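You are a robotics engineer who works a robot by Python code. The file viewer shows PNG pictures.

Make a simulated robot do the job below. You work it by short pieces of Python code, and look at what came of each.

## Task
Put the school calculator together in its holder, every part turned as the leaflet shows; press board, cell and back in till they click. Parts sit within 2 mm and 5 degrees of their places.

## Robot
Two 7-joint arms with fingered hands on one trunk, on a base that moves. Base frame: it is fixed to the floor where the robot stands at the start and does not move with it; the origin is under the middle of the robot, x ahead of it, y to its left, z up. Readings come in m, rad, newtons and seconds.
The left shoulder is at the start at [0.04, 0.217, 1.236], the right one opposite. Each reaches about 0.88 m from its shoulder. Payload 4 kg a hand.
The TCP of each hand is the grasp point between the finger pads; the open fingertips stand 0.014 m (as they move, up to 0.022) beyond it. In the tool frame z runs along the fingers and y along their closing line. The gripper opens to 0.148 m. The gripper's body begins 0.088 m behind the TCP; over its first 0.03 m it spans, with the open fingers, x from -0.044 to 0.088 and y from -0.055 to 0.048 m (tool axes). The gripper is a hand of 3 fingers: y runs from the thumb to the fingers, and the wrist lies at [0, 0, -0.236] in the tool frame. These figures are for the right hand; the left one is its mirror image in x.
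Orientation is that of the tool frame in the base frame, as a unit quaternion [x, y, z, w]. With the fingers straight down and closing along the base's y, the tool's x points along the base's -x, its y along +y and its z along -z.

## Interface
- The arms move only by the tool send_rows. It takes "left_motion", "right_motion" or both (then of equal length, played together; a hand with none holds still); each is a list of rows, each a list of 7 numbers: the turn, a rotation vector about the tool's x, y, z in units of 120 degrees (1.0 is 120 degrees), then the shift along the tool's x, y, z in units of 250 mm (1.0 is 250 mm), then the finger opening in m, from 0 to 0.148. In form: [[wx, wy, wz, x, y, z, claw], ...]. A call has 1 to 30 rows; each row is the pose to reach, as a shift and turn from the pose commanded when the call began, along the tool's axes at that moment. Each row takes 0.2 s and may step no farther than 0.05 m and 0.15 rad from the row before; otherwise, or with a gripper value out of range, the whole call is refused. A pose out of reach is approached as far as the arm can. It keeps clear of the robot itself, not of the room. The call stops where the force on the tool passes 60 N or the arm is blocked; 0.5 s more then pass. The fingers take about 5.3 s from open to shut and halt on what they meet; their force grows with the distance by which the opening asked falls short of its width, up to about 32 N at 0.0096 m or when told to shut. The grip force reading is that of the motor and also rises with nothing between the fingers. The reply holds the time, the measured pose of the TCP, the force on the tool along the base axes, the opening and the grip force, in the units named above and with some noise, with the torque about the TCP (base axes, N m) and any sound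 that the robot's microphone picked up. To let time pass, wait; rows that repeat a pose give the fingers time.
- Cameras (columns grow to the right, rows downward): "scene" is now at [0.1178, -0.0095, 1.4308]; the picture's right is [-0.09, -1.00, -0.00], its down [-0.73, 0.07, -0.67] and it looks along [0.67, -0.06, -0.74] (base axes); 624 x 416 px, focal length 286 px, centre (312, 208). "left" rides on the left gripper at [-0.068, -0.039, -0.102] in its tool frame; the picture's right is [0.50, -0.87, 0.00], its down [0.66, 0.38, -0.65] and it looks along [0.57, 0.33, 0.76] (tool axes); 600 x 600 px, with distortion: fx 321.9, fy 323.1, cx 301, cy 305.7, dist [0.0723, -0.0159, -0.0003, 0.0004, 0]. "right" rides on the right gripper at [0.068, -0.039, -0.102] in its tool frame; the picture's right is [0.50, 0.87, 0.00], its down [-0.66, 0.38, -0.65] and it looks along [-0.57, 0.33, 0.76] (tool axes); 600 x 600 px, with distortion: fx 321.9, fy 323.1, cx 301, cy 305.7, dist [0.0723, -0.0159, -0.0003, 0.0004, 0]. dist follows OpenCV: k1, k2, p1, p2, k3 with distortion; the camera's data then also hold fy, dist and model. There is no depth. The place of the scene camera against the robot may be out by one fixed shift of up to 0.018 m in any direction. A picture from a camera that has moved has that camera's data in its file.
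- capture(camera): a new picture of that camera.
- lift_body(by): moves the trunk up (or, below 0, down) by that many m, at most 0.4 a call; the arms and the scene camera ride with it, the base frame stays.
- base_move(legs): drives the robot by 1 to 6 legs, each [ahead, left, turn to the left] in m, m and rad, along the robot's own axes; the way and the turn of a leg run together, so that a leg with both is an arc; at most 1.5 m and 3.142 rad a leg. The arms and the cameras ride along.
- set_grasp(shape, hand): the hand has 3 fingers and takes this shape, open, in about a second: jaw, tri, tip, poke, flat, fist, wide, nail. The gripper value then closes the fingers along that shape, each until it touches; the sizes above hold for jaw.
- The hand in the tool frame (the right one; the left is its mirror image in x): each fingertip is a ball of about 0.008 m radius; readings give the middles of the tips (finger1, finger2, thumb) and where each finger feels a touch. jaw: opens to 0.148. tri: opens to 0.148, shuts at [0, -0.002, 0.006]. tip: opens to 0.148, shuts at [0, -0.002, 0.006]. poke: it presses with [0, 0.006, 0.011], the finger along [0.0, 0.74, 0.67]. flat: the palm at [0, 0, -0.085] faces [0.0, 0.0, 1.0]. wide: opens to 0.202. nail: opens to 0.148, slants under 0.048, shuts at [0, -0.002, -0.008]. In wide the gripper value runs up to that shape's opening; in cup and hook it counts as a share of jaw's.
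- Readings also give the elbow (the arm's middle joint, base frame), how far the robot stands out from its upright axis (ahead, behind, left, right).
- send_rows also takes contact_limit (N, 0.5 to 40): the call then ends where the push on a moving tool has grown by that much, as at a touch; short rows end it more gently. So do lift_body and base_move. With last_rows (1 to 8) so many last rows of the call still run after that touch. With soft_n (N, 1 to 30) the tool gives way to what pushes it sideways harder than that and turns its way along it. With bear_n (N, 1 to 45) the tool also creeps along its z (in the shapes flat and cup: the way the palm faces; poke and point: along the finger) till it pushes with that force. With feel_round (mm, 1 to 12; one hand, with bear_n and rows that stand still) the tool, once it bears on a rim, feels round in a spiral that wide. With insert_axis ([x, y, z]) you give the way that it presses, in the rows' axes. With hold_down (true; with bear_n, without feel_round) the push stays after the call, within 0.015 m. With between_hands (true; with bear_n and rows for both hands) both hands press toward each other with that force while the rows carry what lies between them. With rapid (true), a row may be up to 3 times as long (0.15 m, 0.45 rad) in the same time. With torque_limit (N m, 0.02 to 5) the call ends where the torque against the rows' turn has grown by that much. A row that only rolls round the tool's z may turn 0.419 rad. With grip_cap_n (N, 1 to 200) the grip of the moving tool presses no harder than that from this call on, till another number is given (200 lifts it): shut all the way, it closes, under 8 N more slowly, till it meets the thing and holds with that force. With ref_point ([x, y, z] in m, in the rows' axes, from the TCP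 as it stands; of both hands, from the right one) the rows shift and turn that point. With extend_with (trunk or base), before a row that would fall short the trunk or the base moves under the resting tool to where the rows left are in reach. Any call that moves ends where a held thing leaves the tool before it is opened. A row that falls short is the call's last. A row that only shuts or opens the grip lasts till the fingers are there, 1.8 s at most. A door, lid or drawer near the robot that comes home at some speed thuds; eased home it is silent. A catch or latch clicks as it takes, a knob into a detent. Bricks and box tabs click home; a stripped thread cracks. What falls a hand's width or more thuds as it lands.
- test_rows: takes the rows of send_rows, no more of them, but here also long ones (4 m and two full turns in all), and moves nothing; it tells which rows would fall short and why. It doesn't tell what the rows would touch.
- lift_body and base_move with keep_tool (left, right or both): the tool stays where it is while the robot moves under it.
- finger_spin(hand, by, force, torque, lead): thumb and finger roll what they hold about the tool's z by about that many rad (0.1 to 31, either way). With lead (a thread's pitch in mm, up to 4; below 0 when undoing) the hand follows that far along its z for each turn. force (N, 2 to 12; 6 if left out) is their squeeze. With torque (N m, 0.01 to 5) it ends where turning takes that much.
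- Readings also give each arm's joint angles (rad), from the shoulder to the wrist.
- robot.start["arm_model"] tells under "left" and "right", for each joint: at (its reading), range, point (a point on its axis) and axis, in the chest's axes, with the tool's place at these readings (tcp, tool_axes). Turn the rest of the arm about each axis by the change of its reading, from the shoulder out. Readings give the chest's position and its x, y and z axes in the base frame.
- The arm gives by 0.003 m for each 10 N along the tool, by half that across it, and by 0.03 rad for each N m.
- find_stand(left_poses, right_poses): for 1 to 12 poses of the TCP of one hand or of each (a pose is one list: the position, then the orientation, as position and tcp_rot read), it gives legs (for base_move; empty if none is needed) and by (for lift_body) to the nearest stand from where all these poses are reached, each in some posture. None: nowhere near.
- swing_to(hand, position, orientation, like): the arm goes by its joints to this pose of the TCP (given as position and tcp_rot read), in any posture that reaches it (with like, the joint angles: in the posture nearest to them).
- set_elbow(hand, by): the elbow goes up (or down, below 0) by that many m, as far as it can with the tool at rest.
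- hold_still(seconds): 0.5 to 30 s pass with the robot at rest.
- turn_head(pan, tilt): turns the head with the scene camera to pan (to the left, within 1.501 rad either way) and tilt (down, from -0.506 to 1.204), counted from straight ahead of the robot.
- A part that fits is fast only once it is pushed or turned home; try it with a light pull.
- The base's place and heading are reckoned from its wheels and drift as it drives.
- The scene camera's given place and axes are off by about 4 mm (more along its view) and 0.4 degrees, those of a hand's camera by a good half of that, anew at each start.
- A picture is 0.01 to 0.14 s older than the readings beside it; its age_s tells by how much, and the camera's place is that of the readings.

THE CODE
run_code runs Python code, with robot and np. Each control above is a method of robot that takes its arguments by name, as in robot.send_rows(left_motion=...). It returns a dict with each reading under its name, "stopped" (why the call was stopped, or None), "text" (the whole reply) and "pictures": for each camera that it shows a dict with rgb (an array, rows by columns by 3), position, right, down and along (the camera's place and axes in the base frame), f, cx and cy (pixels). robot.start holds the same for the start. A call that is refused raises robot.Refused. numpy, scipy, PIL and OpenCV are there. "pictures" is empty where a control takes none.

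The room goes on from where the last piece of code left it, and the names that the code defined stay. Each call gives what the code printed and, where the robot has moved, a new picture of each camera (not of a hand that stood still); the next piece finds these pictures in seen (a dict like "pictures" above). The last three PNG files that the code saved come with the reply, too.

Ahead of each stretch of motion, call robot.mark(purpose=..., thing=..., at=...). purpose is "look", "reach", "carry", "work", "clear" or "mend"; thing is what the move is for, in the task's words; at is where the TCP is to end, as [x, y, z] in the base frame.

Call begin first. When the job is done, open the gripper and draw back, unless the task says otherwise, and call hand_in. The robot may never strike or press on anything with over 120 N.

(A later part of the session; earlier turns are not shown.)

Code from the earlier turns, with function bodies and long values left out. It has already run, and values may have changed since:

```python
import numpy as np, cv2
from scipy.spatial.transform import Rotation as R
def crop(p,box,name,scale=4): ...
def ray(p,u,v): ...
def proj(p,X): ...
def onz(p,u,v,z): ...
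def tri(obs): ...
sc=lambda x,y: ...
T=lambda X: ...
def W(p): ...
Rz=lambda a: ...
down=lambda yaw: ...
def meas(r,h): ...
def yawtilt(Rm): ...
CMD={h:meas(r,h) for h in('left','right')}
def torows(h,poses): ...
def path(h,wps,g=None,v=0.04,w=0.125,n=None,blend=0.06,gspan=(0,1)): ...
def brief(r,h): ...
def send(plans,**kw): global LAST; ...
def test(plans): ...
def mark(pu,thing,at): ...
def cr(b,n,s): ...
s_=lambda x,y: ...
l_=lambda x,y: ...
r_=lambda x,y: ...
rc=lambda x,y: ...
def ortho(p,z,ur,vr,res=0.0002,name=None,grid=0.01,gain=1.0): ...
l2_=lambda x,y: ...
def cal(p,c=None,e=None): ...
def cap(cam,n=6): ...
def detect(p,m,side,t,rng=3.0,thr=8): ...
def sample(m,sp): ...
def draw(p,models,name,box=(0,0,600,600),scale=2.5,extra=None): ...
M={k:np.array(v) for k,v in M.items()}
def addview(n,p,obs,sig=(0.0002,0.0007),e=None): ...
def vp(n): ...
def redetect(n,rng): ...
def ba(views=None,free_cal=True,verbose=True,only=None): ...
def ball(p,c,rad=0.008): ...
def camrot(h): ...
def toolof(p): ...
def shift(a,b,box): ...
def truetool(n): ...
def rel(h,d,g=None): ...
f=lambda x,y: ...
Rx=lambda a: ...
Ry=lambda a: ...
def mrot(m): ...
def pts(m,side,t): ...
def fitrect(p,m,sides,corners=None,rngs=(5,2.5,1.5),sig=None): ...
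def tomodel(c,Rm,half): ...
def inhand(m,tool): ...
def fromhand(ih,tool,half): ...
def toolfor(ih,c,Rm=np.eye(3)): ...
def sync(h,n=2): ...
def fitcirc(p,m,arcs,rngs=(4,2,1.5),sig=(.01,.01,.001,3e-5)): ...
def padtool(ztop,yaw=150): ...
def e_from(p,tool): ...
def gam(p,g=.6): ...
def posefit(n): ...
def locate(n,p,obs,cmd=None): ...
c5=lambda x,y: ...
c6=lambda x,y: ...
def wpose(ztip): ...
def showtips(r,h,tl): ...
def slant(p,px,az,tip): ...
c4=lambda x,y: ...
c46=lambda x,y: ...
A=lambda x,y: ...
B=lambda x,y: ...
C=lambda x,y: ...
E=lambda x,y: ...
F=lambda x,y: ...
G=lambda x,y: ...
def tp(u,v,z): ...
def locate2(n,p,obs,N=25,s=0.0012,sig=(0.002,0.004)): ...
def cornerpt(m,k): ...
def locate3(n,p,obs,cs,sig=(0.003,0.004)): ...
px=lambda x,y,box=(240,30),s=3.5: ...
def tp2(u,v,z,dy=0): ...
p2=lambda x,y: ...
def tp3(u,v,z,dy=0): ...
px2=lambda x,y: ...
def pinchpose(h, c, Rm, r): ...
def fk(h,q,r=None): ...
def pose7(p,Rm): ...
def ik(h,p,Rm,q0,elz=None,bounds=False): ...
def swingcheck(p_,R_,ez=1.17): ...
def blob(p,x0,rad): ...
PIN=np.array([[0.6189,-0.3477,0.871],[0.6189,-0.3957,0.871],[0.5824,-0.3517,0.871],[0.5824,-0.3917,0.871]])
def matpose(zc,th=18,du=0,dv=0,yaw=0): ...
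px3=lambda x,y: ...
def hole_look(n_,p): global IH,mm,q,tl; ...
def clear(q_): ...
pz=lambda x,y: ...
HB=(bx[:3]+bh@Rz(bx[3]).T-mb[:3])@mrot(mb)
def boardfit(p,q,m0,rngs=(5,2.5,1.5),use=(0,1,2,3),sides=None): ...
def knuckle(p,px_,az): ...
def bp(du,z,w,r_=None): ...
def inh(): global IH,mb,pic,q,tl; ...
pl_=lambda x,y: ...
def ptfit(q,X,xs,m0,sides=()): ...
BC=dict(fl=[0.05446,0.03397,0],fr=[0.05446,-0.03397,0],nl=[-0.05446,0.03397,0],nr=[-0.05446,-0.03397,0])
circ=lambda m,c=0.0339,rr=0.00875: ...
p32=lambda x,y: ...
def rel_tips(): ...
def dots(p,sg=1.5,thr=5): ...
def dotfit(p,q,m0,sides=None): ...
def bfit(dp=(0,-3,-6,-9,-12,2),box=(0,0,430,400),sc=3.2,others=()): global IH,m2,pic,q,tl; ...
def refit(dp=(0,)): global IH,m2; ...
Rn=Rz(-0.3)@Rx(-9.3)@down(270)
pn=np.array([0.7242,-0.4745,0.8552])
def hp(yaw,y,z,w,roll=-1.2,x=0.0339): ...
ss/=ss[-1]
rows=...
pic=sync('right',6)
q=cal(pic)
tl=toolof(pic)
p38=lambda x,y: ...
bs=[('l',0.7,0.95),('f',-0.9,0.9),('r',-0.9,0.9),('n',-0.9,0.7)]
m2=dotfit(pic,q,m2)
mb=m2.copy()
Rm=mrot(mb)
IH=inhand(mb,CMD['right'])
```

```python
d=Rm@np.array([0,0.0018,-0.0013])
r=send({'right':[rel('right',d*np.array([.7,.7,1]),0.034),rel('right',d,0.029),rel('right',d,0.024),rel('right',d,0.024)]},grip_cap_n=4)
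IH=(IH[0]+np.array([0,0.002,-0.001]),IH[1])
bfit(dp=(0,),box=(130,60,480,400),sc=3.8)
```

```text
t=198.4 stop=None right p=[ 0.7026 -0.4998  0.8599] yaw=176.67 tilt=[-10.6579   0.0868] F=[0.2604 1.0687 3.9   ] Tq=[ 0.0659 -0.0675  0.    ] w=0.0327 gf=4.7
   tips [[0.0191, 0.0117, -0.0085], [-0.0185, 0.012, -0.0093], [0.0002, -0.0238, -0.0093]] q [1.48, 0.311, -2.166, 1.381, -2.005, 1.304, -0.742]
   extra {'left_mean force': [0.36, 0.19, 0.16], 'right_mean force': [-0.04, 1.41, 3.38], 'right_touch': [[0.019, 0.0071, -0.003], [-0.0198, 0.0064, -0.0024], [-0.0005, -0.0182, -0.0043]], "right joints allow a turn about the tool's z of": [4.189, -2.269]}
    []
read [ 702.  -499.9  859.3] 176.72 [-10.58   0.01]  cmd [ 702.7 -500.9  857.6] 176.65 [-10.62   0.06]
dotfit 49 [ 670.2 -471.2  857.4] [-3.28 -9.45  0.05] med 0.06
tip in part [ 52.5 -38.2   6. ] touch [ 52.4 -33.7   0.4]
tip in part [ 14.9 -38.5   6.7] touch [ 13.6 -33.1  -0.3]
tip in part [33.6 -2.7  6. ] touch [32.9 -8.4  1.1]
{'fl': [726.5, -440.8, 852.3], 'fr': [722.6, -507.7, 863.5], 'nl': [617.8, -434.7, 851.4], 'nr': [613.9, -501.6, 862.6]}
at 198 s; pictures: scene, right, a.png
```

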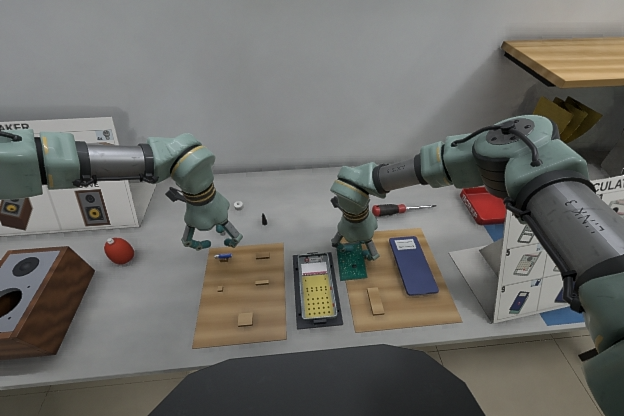

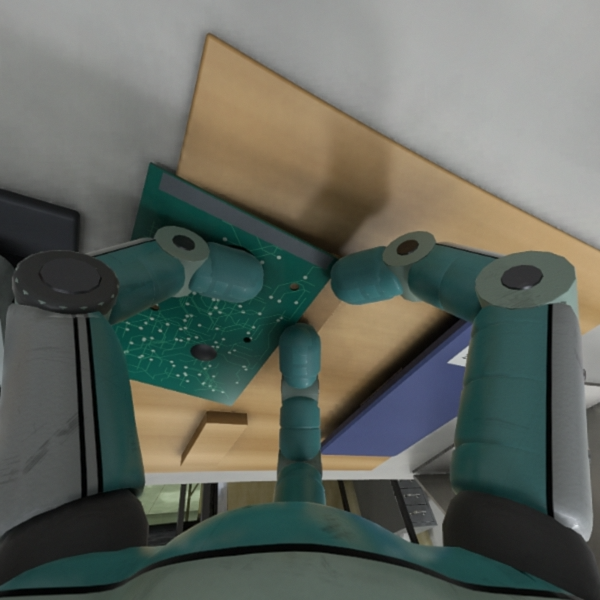

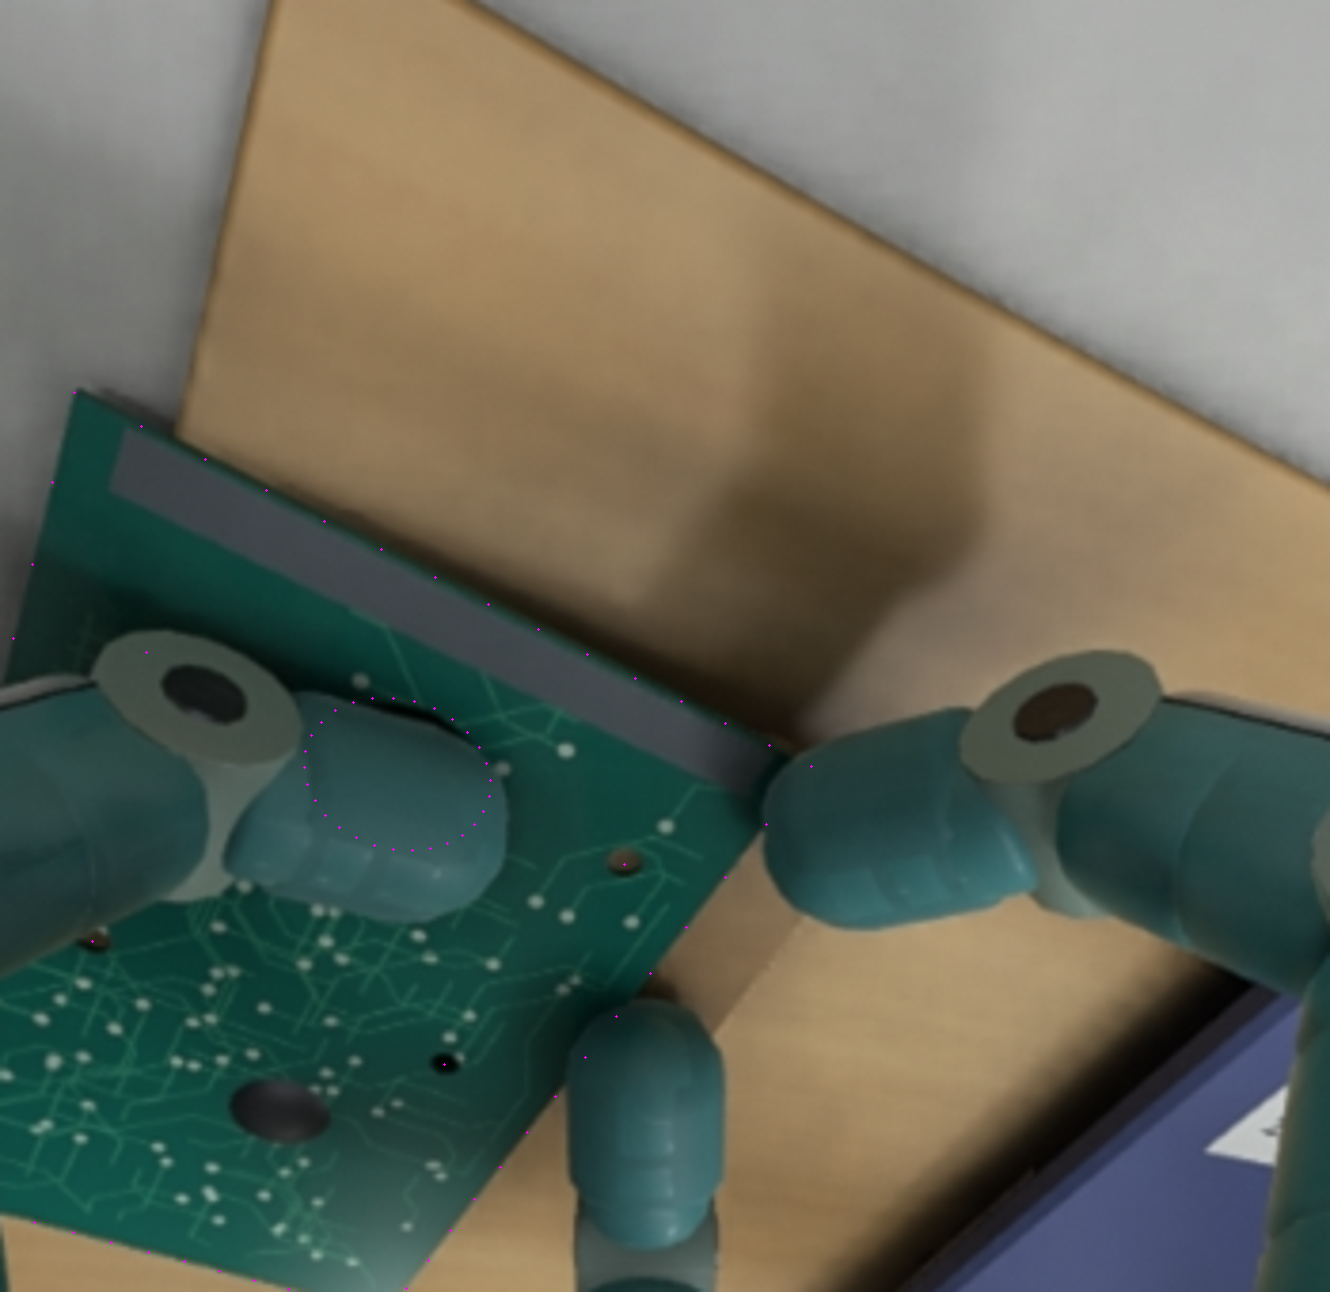

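```python
mark('carry','board',(0.617,-0.399,0.874))
r=send({'right':[rel('right',[0,0,z]) for z in (0.002,0.006,0.010,0.012)]})
bfit(dp=(-4,1),box=(130,60,480,420),sc=3.6)
```

```text
t=199.6 stop=None right p=[ 0.7012 -0.5002  0.87  ] yaw=176.67 tilt=[-10.7707   0.1038] F=[ 0.3625  0.2205 -0.1   ] Tq=[ 0.0218  0.005  -0.03  ] w=0.0289 gf=4.3
   tips [[0.0176, 0.0116, -0.0093], [-0.0172, 0.0115, -0.009], [0.0005, -0.0232, -0.0079]] q [1.503, 0.319, -2.166, 1.405, -2.002, 1.318, -0.74]
   extra {'right_touch': [[0.0182, 0.0067, -0.0019], [-0.0193, 0.0067, -0.0019], [-0.001, -0.0182, -0.0012]], "right joints allow a turn about the tool's z of": [4.189, -2.269]}
    []
read [ 702.1 -500.5  869.2] 176.67 [-10.69   0.06]  cmd [ 702.7 -500.9  869.6] 176.65 [-10.62   0.06]
dotfit 49 [ 670.2 -472.7  864.5] [ -2.75 -13.36  -0.2 ] med 0.09
tip in part [ 50.7 -38.8   6.7] touch [ 51.3 -33.6  -0.5]
tip in part [ 15.9 -38.3   6.6] touch [ 13.8 -33.2  -0.2]
tip in part [34.  -3.8  7. ] touch [32.4 -8.5  0.1]
{'fl': [726.3, -442.2, 857.4], 'fr': [723.0, -508.2, 873.1], 'nl': [617.5, -437.2, 855.8], 'nr': [614.2, -503.2, 871.5]}
at 200 s; pictures: scene, right, a.png
```

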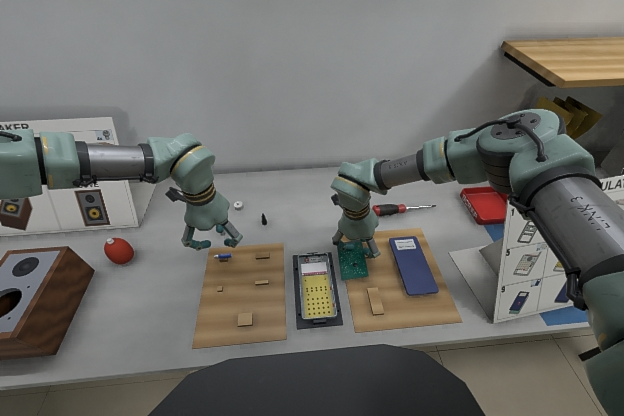

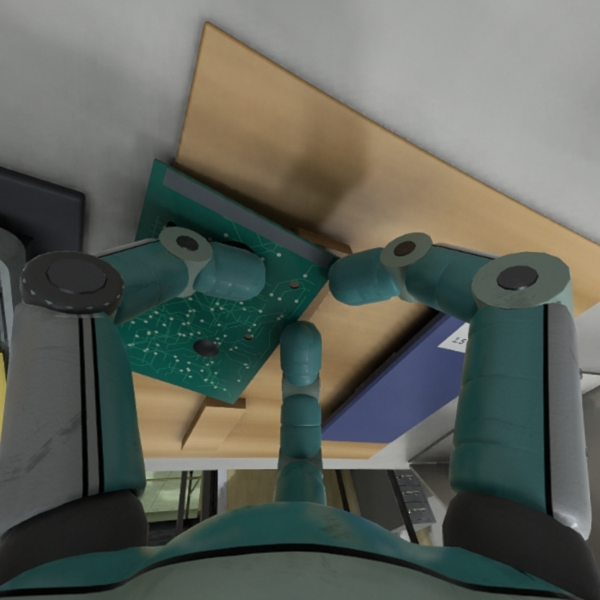

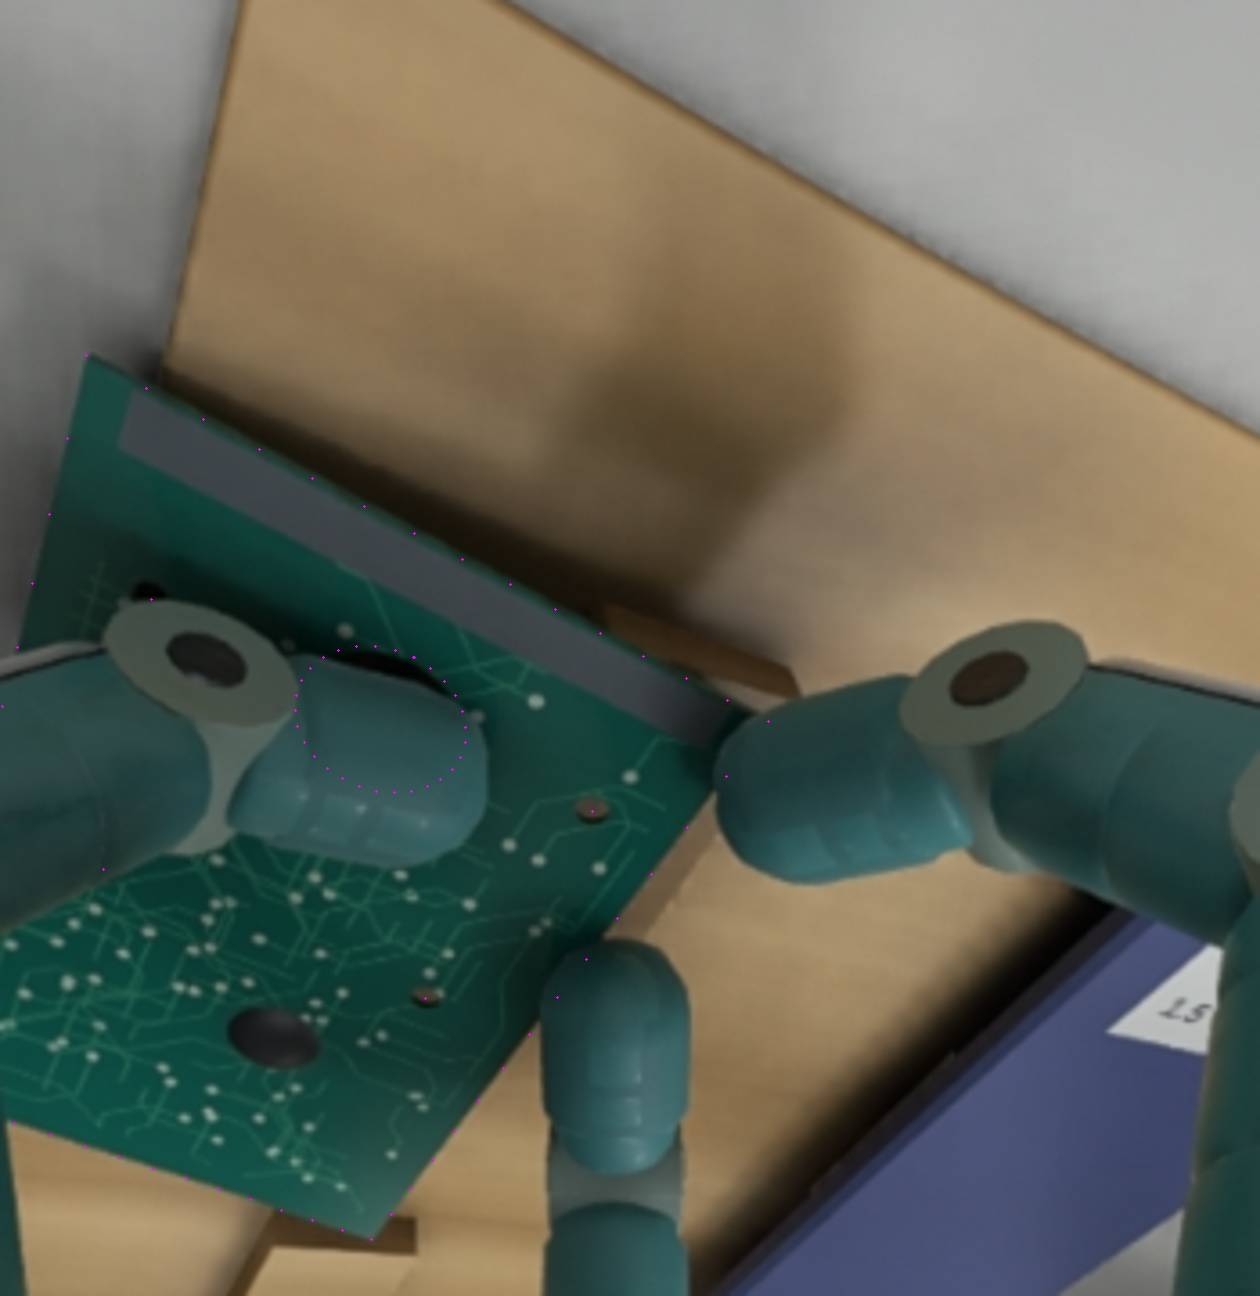

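```python
IH0=IH
r=send({'right':path('right',[toolfor(IH,(0.664,-0.467,0.884),Rz(-2)@Rx(-7))],n=4)})
bfit(dp=(-2,1),box=(130,60,480,420),sc=3.6)
print((IH[0]-IH0[0])*1000,np.degrees(R.from_matrix(IH0[1].T@IH[1]).as_rotvec()))
```

```text
t=200.7 stop=None right p=[ 0.6946 -0.4942  0.8853] yaw=177.33 tilt=[-4.2934  0.7331] F=[ 0.3437 -0.7013 -0.6   ] Tq=[-0.0095 -0.0389 -0.02  ] w=0.0286 gf=4.4
   tips [[0.0176, 0.0116, -0.0093], [-0.0182, 0.0119, -0.0078], [0.0005, -0.0232, -0.0079]] q [1.517, 0.396, -2.108, 1.477, -1.958, 1.272, -0.77]
   extra {'right_touch': [[0.0178, 0.0058, -0.0017], [-0.0195, 0.0072, -0.0016], [-0.0013, -0.0193, -0.0008]], "right joints allow a turn about the tool's z of": [4.189, -2.269]}
    []
read [ 696.1 -493.7  885.5] 177.33 [-4.37  0.76]  cmd [ 696.2 -494.8  885.3] 177.42 [-4.33  0.53]
dotfit 48 [ 663.8 -465.8  884.3] [-2.04 -6.17  0.18] med 0.07
tip in part [ 50.8 -38.8   7. ] touch [ 51.  -32.7  -0.5]
tip in part [ 15.  -38.7   5.9] touch [ 13.7 -33.8  -0.2]
tip in part [34.1 -3.8  6.8] touch [32.2 -7.4 -0.4]
{'fl': [719.4, -434.0, 880.7], 'fr': [717.0, -501.5, 888.0], 'nl': [610.6, -430.1, 880.6], 'nr': [608.2, -497.6, 888.0]}
[-0.103  -0.0622 -0.0817] [ 0.8791 -0.2638  0.0291]
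at 201 s; pictures: scene, right, a.png
```

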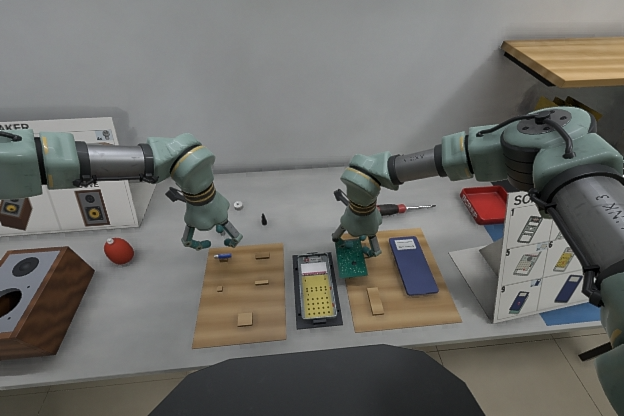

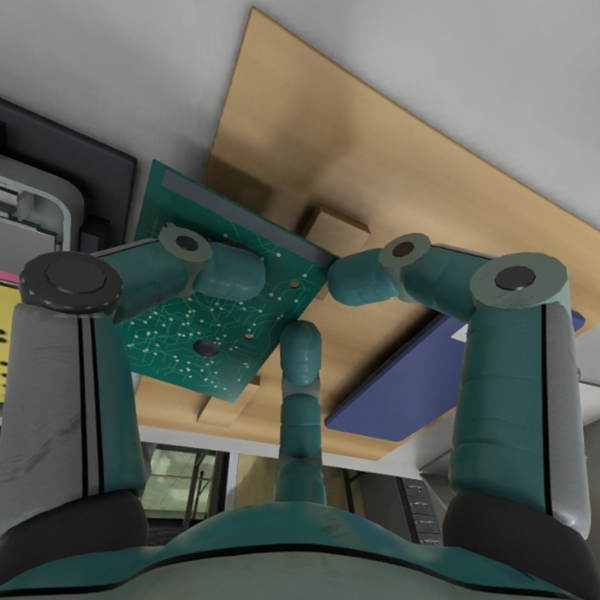

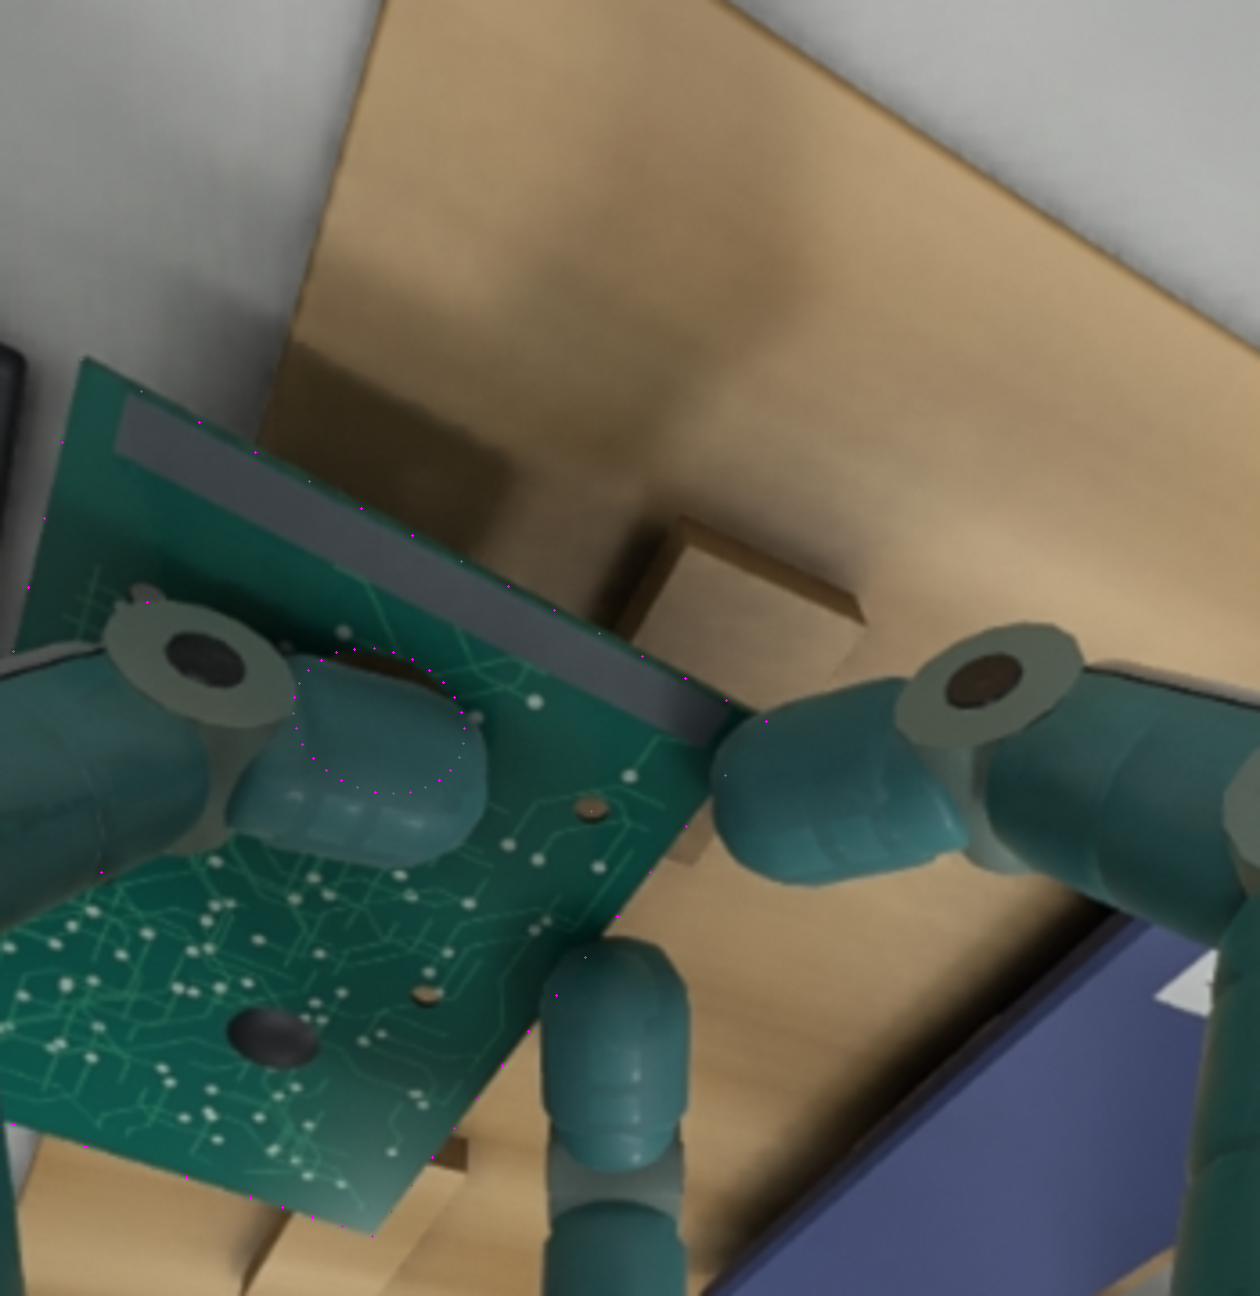

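```python
wps=[toolfor(IH,(0.589,-0.378,0.885),Rx(-4.7)),toolfor(IH,(0.5835,-0.3722,0.8785),Rx(-4.5))]
r=send({'right':path('right',wps,n=9)})
bfit(dp=(-1,1),box=(0,0,480,420),sc=2.9,others=[M['rimi'],M['rimo'],M['dispS'],M['hold'],M['Rmat']])
r30=pic
```

```text
t=202.9 stop=None right p=[ 0.6168 -0.3981  0.881 ] yaw=179.52 tilt=[-2.7868  0.8085] F=[ 0.3151  0.0261 -1.3   ] Tq=[-0.0071 -0.0291  0.04  ] w=0.0286 gf=4.0
   tips [[0.0176, 0.0116, -0.0093], [-0.0182, 0.0119, -0.0078], [0.0005, -0.0232, -0.0079]] q [1.487, 0.264, -2.087, 1.705, -2.098, 1.297, -0.426]
   extra {'right_touch': [[0.018, 0.0062, -0.0017], [-0.0195, 0.0067, -0.0016], [-0.0007, -0.0186, -0.0003]], "right joints allow a turn about the tool's z of": [4.014, -2.618]}
    []
read [ 615.6 -397.7  879.6] 179.65 [-2.78  0.91]  cmd [ 616.8 -399.   878.8] 179.38 [-2.72  0.64]
dotfit 46 [ 583.  -370.8  880.2] [ 0.52 -4.66 -0.1 ] med 0.16
tip in part [ 49.9 -39.1   5.8] touch [ 50.2 -33.5  -1.7]
tip in part [ 14.1 -38.9   4.9] touch [ 12.7 -33.5  -1.1]
tip in part [33.3 -4.1  5.8] touch [31.9 -8.4 -1.9]
{'fl': [637.2, -336.5, 877.5], 'fr': [637.8, -404.2, 883.0], 'nl': [528.3, -337.5, 877.4], 'nr': [528.9, -405.2, 882.9]}
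at 203 s; pictures: scene, right, a.png
```

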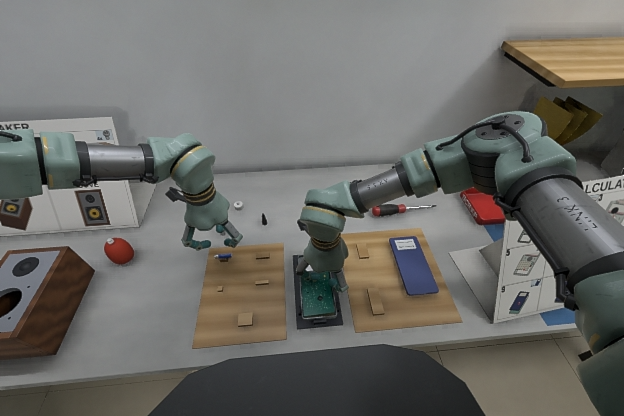

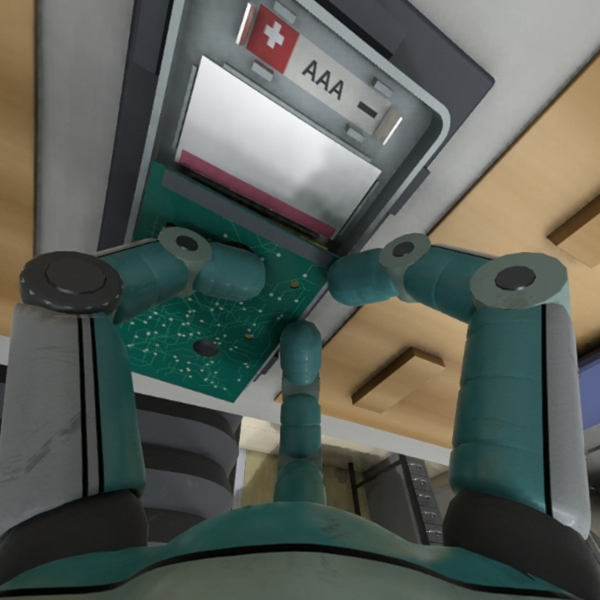

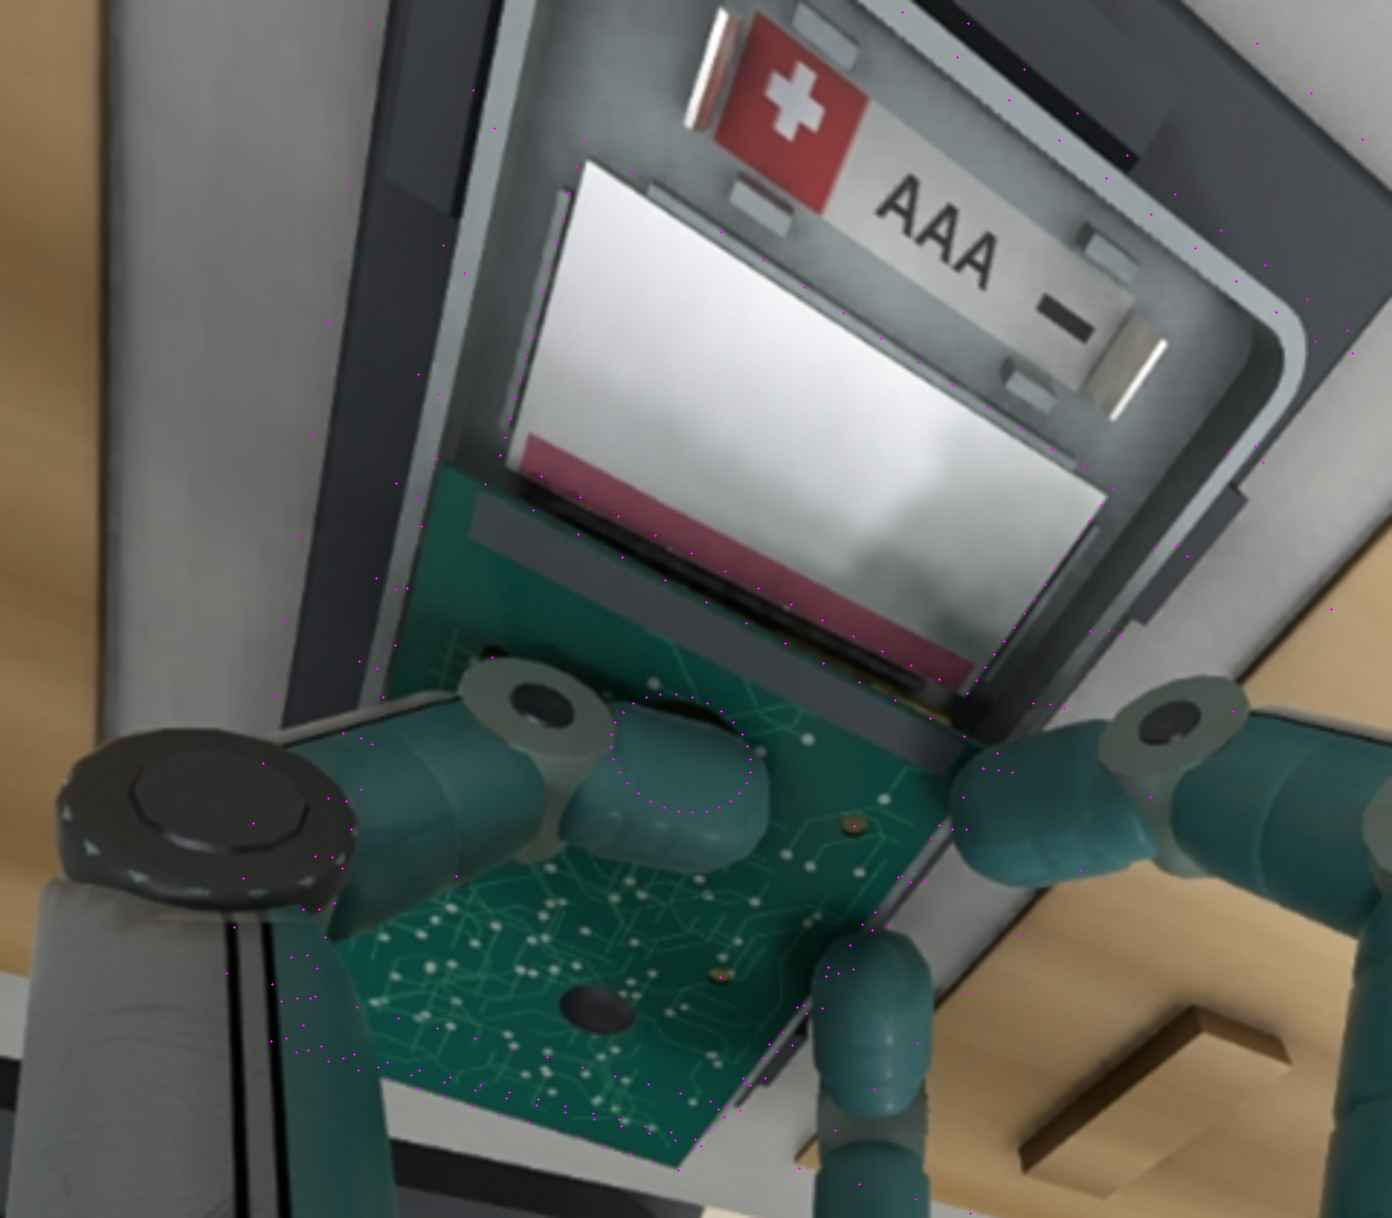

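```python
p29=lambda x,y:px(x,y,(0,0),2.9)
o30={'dispS':['l','r','f'],'rimi':[('l',0.45,0.85),('r',0.55,0.85),('f',-0.7,0.35)],'rimo':[('l',0.3,0.85),('r',0.55,0.88),('f',-0.7,0.3)]}
tl=locate3('r30',r30,o30,[('dispS','fl',p29(586,160)),('dispS','fr',p29(1108,494)),('dispS','nl',p29(506,467)),('dispS','nr',p29(964,694)),('Rmat','nl',p29(796,1163))],sig=(0.003,0.002)); q=vp('r30')
bs=[('r',-0.95,-0.65),('n',-0.9,0.7),('f',0.1,0.9)]
IH=(IH0[0]+np.array([-.1,-.06,-.08])/1000,IH0[1]@Rx(0.9))
refit()
def holeerr(): print((m2[:3]+(HB-[0,0,0.001])@mrot(m2).T-PIN)*1000)
holeerr()
draw(q,[m2,M['rimi'],M['rimo'],M['dispS'],M['hold'],M['Rmat']],'a.png',box=(0,0,480,420),scale=2.9,extra=PIN)
```

```text
corner res [ 0.5 -0.4 -0.8  0.5 -0.1 -0.8 -0.3  0.6  1.1  0.5]
r30 inliers 86 / 126 [-0.1 -0.2 -1.9 -0.2  1.  -0. ]
true tool [ 616.8 -397.   880.9] 179.69 [-2.82  0.9 ]
dotfit 48 [ 583.4 -370.4  880.7] [ 0.27 -4.57  0.28] med 0.07
tip in part [ 50.8 -38.7   7. ] touch [ 51.2 -33.1  -0.4]
tip in part [ 15.  -38.6   5.9] touch [ 13.7 -33.2  -0.1]
tip in part [34.1 -3.7  6.9] touch [32.7 -8.1 -0.9]
{'fl': [637.7, -336.3, 877.7], 'fr': [638.0, -404.0, 883.1], 'nl': [528.8, -336.8, 878.3], 'nr': [529.1, -404.5, 883.7]}
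[[-0.2104  1.2721  6.5832]
 [-0.0118  1.4253 10.4104]
 [-0.1931  1.1486  7.092 ]
 [-0.0276  1.2763 10.2813]]
at 203 s; pictures: a.png
```

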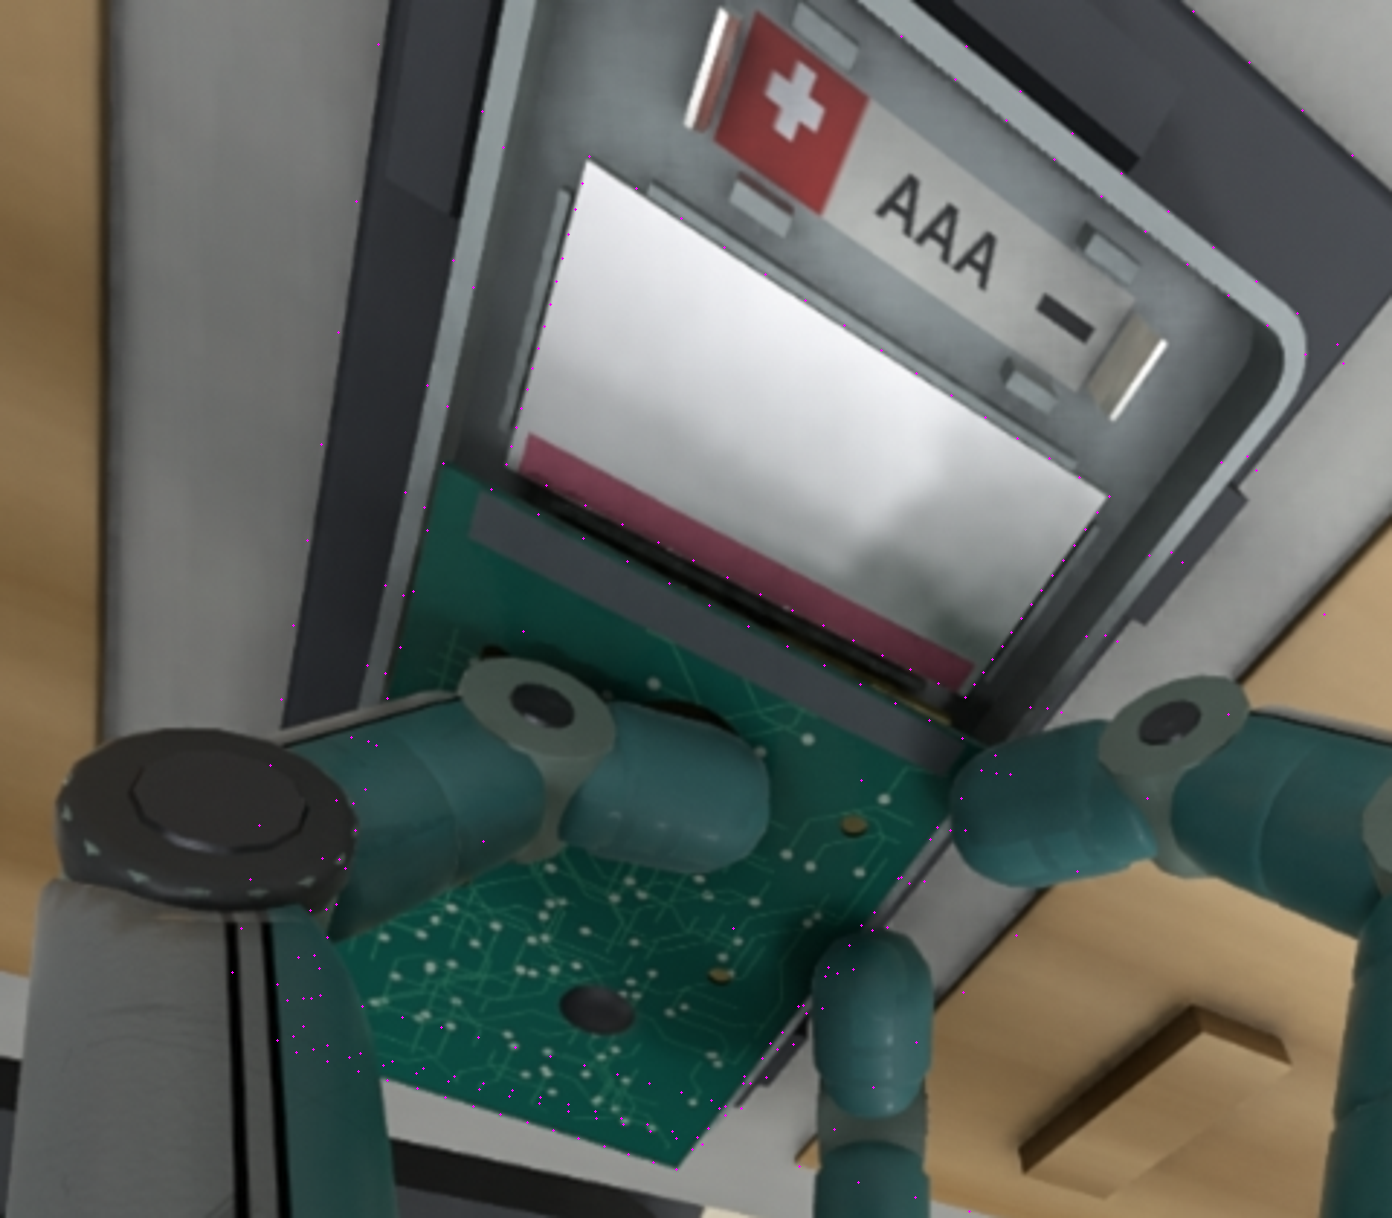

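```python
r=send({'right':[rel('right',[0.0001,-0.001,-0.003]),rel('right',[0.0001,-0.0013,-0.0056])]})
def seat_look(n_):
    global pic,tl,q
    pic=sync('right',4); tl=locate2(n_,pic,o30,N=14,sig=(0.003,0.002)); q=vp(n_); refit(); holeerr()
    draw(q,[m2,M['rimi'],M['rimo'],M['dispS']],'a.png',box=(100,30,420,420),scale=3.3,extra=PIN)
seat_look('r31')
```

```text
t=203.7 stop=None right p=[ 0.6165 -0.399   0.8742] yaw=179.63 tilt=[-2.6735  0.7916] F=[-1.0899 -0.2491 -0.3   ] Tq=[0.0242 0.0147 0.    ] w=0.0286 gf=4.0
   tips [[0.0176, 0.0116, -0.0093], [-0.0182, 0.0119, -0.0078], [0.0005, -0.0232, -0.0079]] q [1.475, 0.265, -2.091, 1.695, -2.103, 1.288, -0.428]
   extra {'right_touch': [[0.0183, 0.0053, -0.0019], [-0.0197, 0.0075, -0.0013], [-0.0008, -0.019, -0.0008]], "right joints allow a turn about the tool's z of": [4.014, -2.618]}
    []
read [ 616.3 -399.   874.2] 179.68 [-2.62  0.95]  cmd [ 616.9 -400.3  873.2] 179.38 [-2.72  0.64]
r31 inliers 86 / 126 [ 0.7 -1.6  1.6  0.3 -0.1 -0.8]
true tool [ 616.7 -399.6  872. ] 179.71 [-2.58  0.95]
dotfit 48 [ 583.5 -373.   872.1] [ 0.38 -4.49  0.32] med 0.11
tip in part [ 50.6 -38.8   6.7] touch [ 51.3 -32.3  -0.5]
tip in part [ 14.8 -38.7   5.6] touch [ 13.2 -34.1  -0.7]
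tip in part [33.9 -3.8  6.6] touch [32.4 -7.8 -0.6]
{'fl': [637.7, -338.8, 869.1], 'fr': [638.2, -406.6, 874.4], 'nl': [528.8, -339.5, 869.8], 'nr': [529.3, -407.3, 875.1]}
[[-0.1892 -1.2881 -1.9942]
 [ 0.1034 -1.1399  1.7635]
 [-0.1635 -1.4816 -1.4602]
 [ 0.0803 -1.3581  1.6712]]
at 204 s; pictures: scene, right, a.png
```

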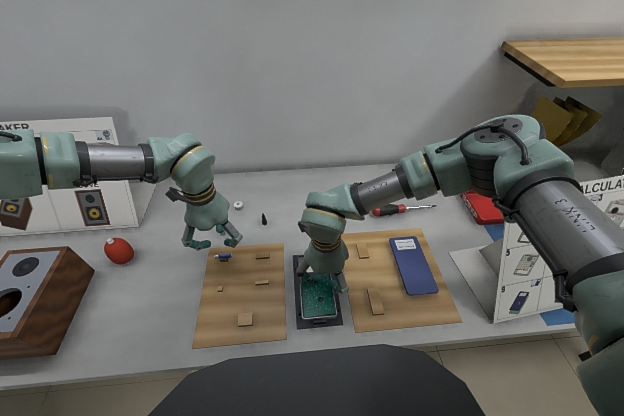

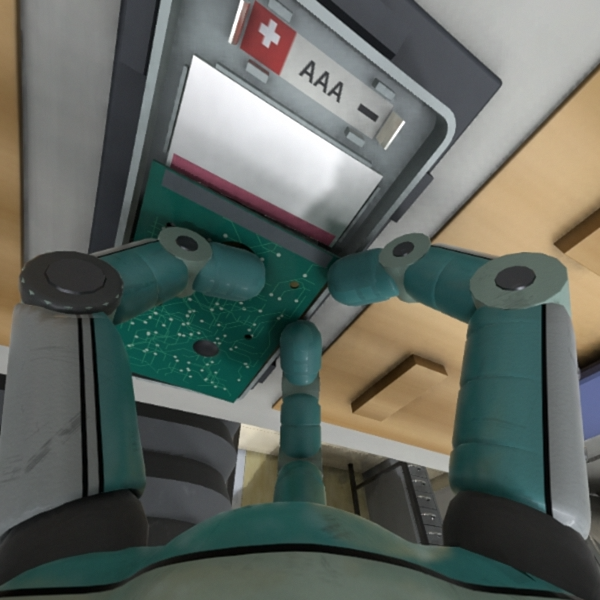

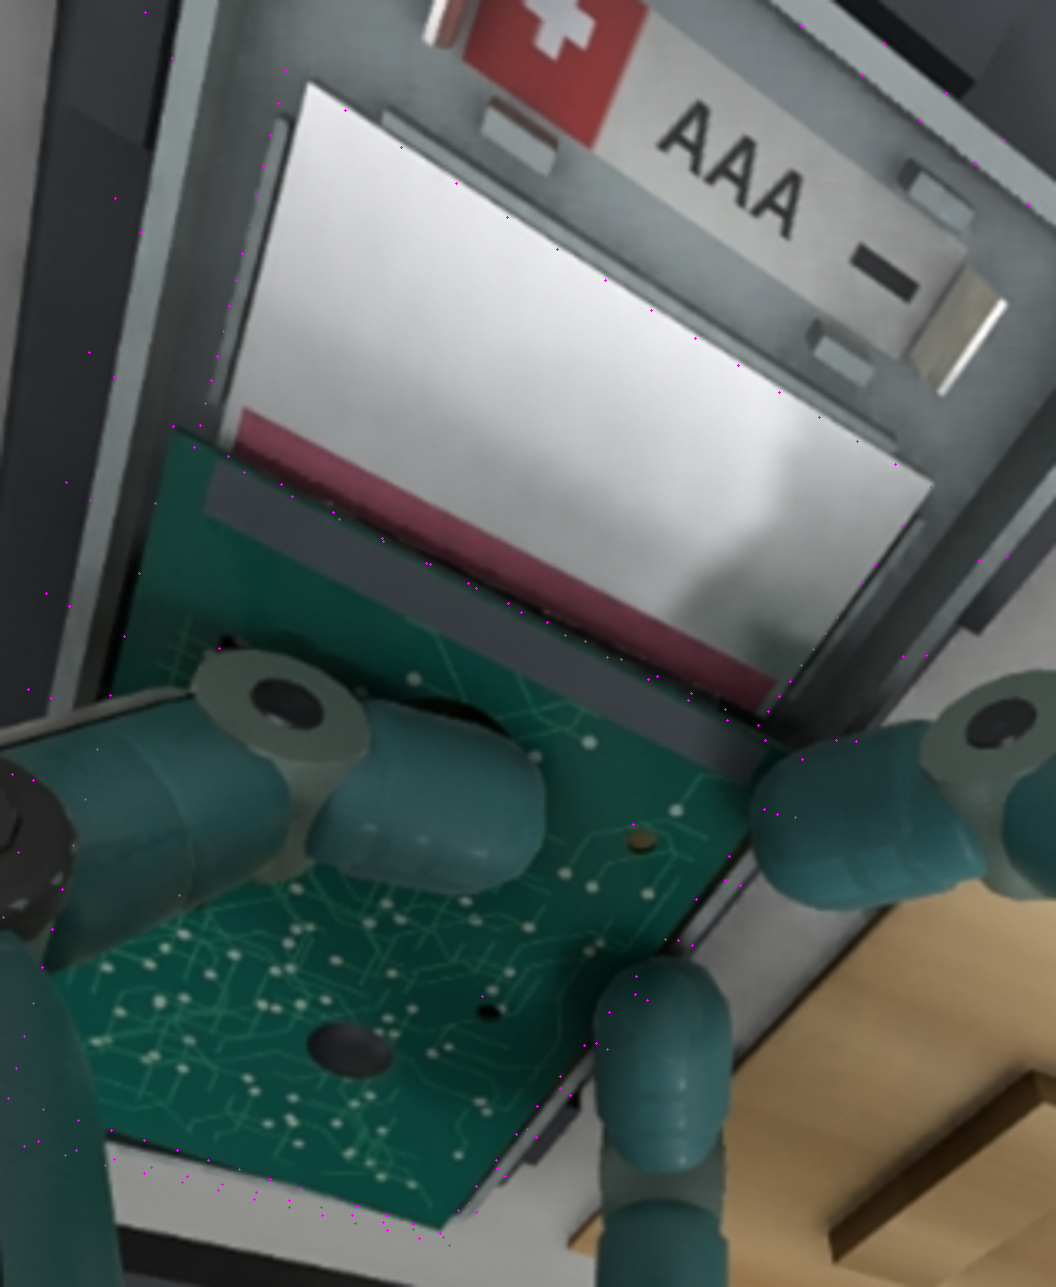

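```python
p33=lambda x,y:px(x,y,(100,30),3.3)
r31=pic
tl=locate3('r31',r31,o30,[('dispS','fl',p33(309,82)),('dispS','fr',p33(933,484)),('Rmat','nl',p33(569,1247))],sig=(0.003,0.002)); q=vp('r31'); refit(); holeerr()
draw(q,[m2,M['rimi'],M['rimo'],M['dispS']],'a.png',box=(100,30,420,420),scale=3.3,extra=PIN)
OFF=tl[0]-CMD['right'][0]; print(OFF)
def track(n_,p,obs,guess):
    e=e_from(p,(guess,toolof(p)[1])); addview(n_,p,obs,sig=(0.003,0.002),e=e)
    for rng in(2.5,1.5,1.2): redetect(n_,rng); k=posefit(n_)
    print(n_,'inliers',k); return truetool(n_)
```

```text
corner res [ 0.2 -0.1 -0.6 -0.2  0.9  0.7]
r31 inliers 78 / 126 [-0.6 -0.3 -0.8 -0.2  1.2 -0.3]
true tool [ 616.7 -398.3  874.6] 179.74 [-2.66  0.93]
dotfit 48 [ 583.5 -371.7  874.7] [ 0.41 -4.57  0.3 ] med 0.11
tip in part [ 50.6 -38.8   6.7] touch [ 51.3 -32.3  -0.5]
tip in part [ 14.8 -38.7   5.6] touch [ 13.3 -34.1  -0.7]
tip in part [33.9 -3.8  6.6] touch [32.4 -7.8 -0.6]
{'fl': [637.7, -337.5, 871.6], 'fr': [638.2, -405.2, 877.0], 'nl': [528.8, -338.2, 872.3], 'nr': [529.3, -405.9, 877.7]}
[[-0.1848  0.0655  0.5508]
 [ 0.1313  0.2188  4.3716]
 [-0.1572 -0.146   1.0808]
 [ 0.1063 -0.0182  4.2647]]
[-0.0002  0.002   0.0014]
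at 204 s; pictures: a.png
```

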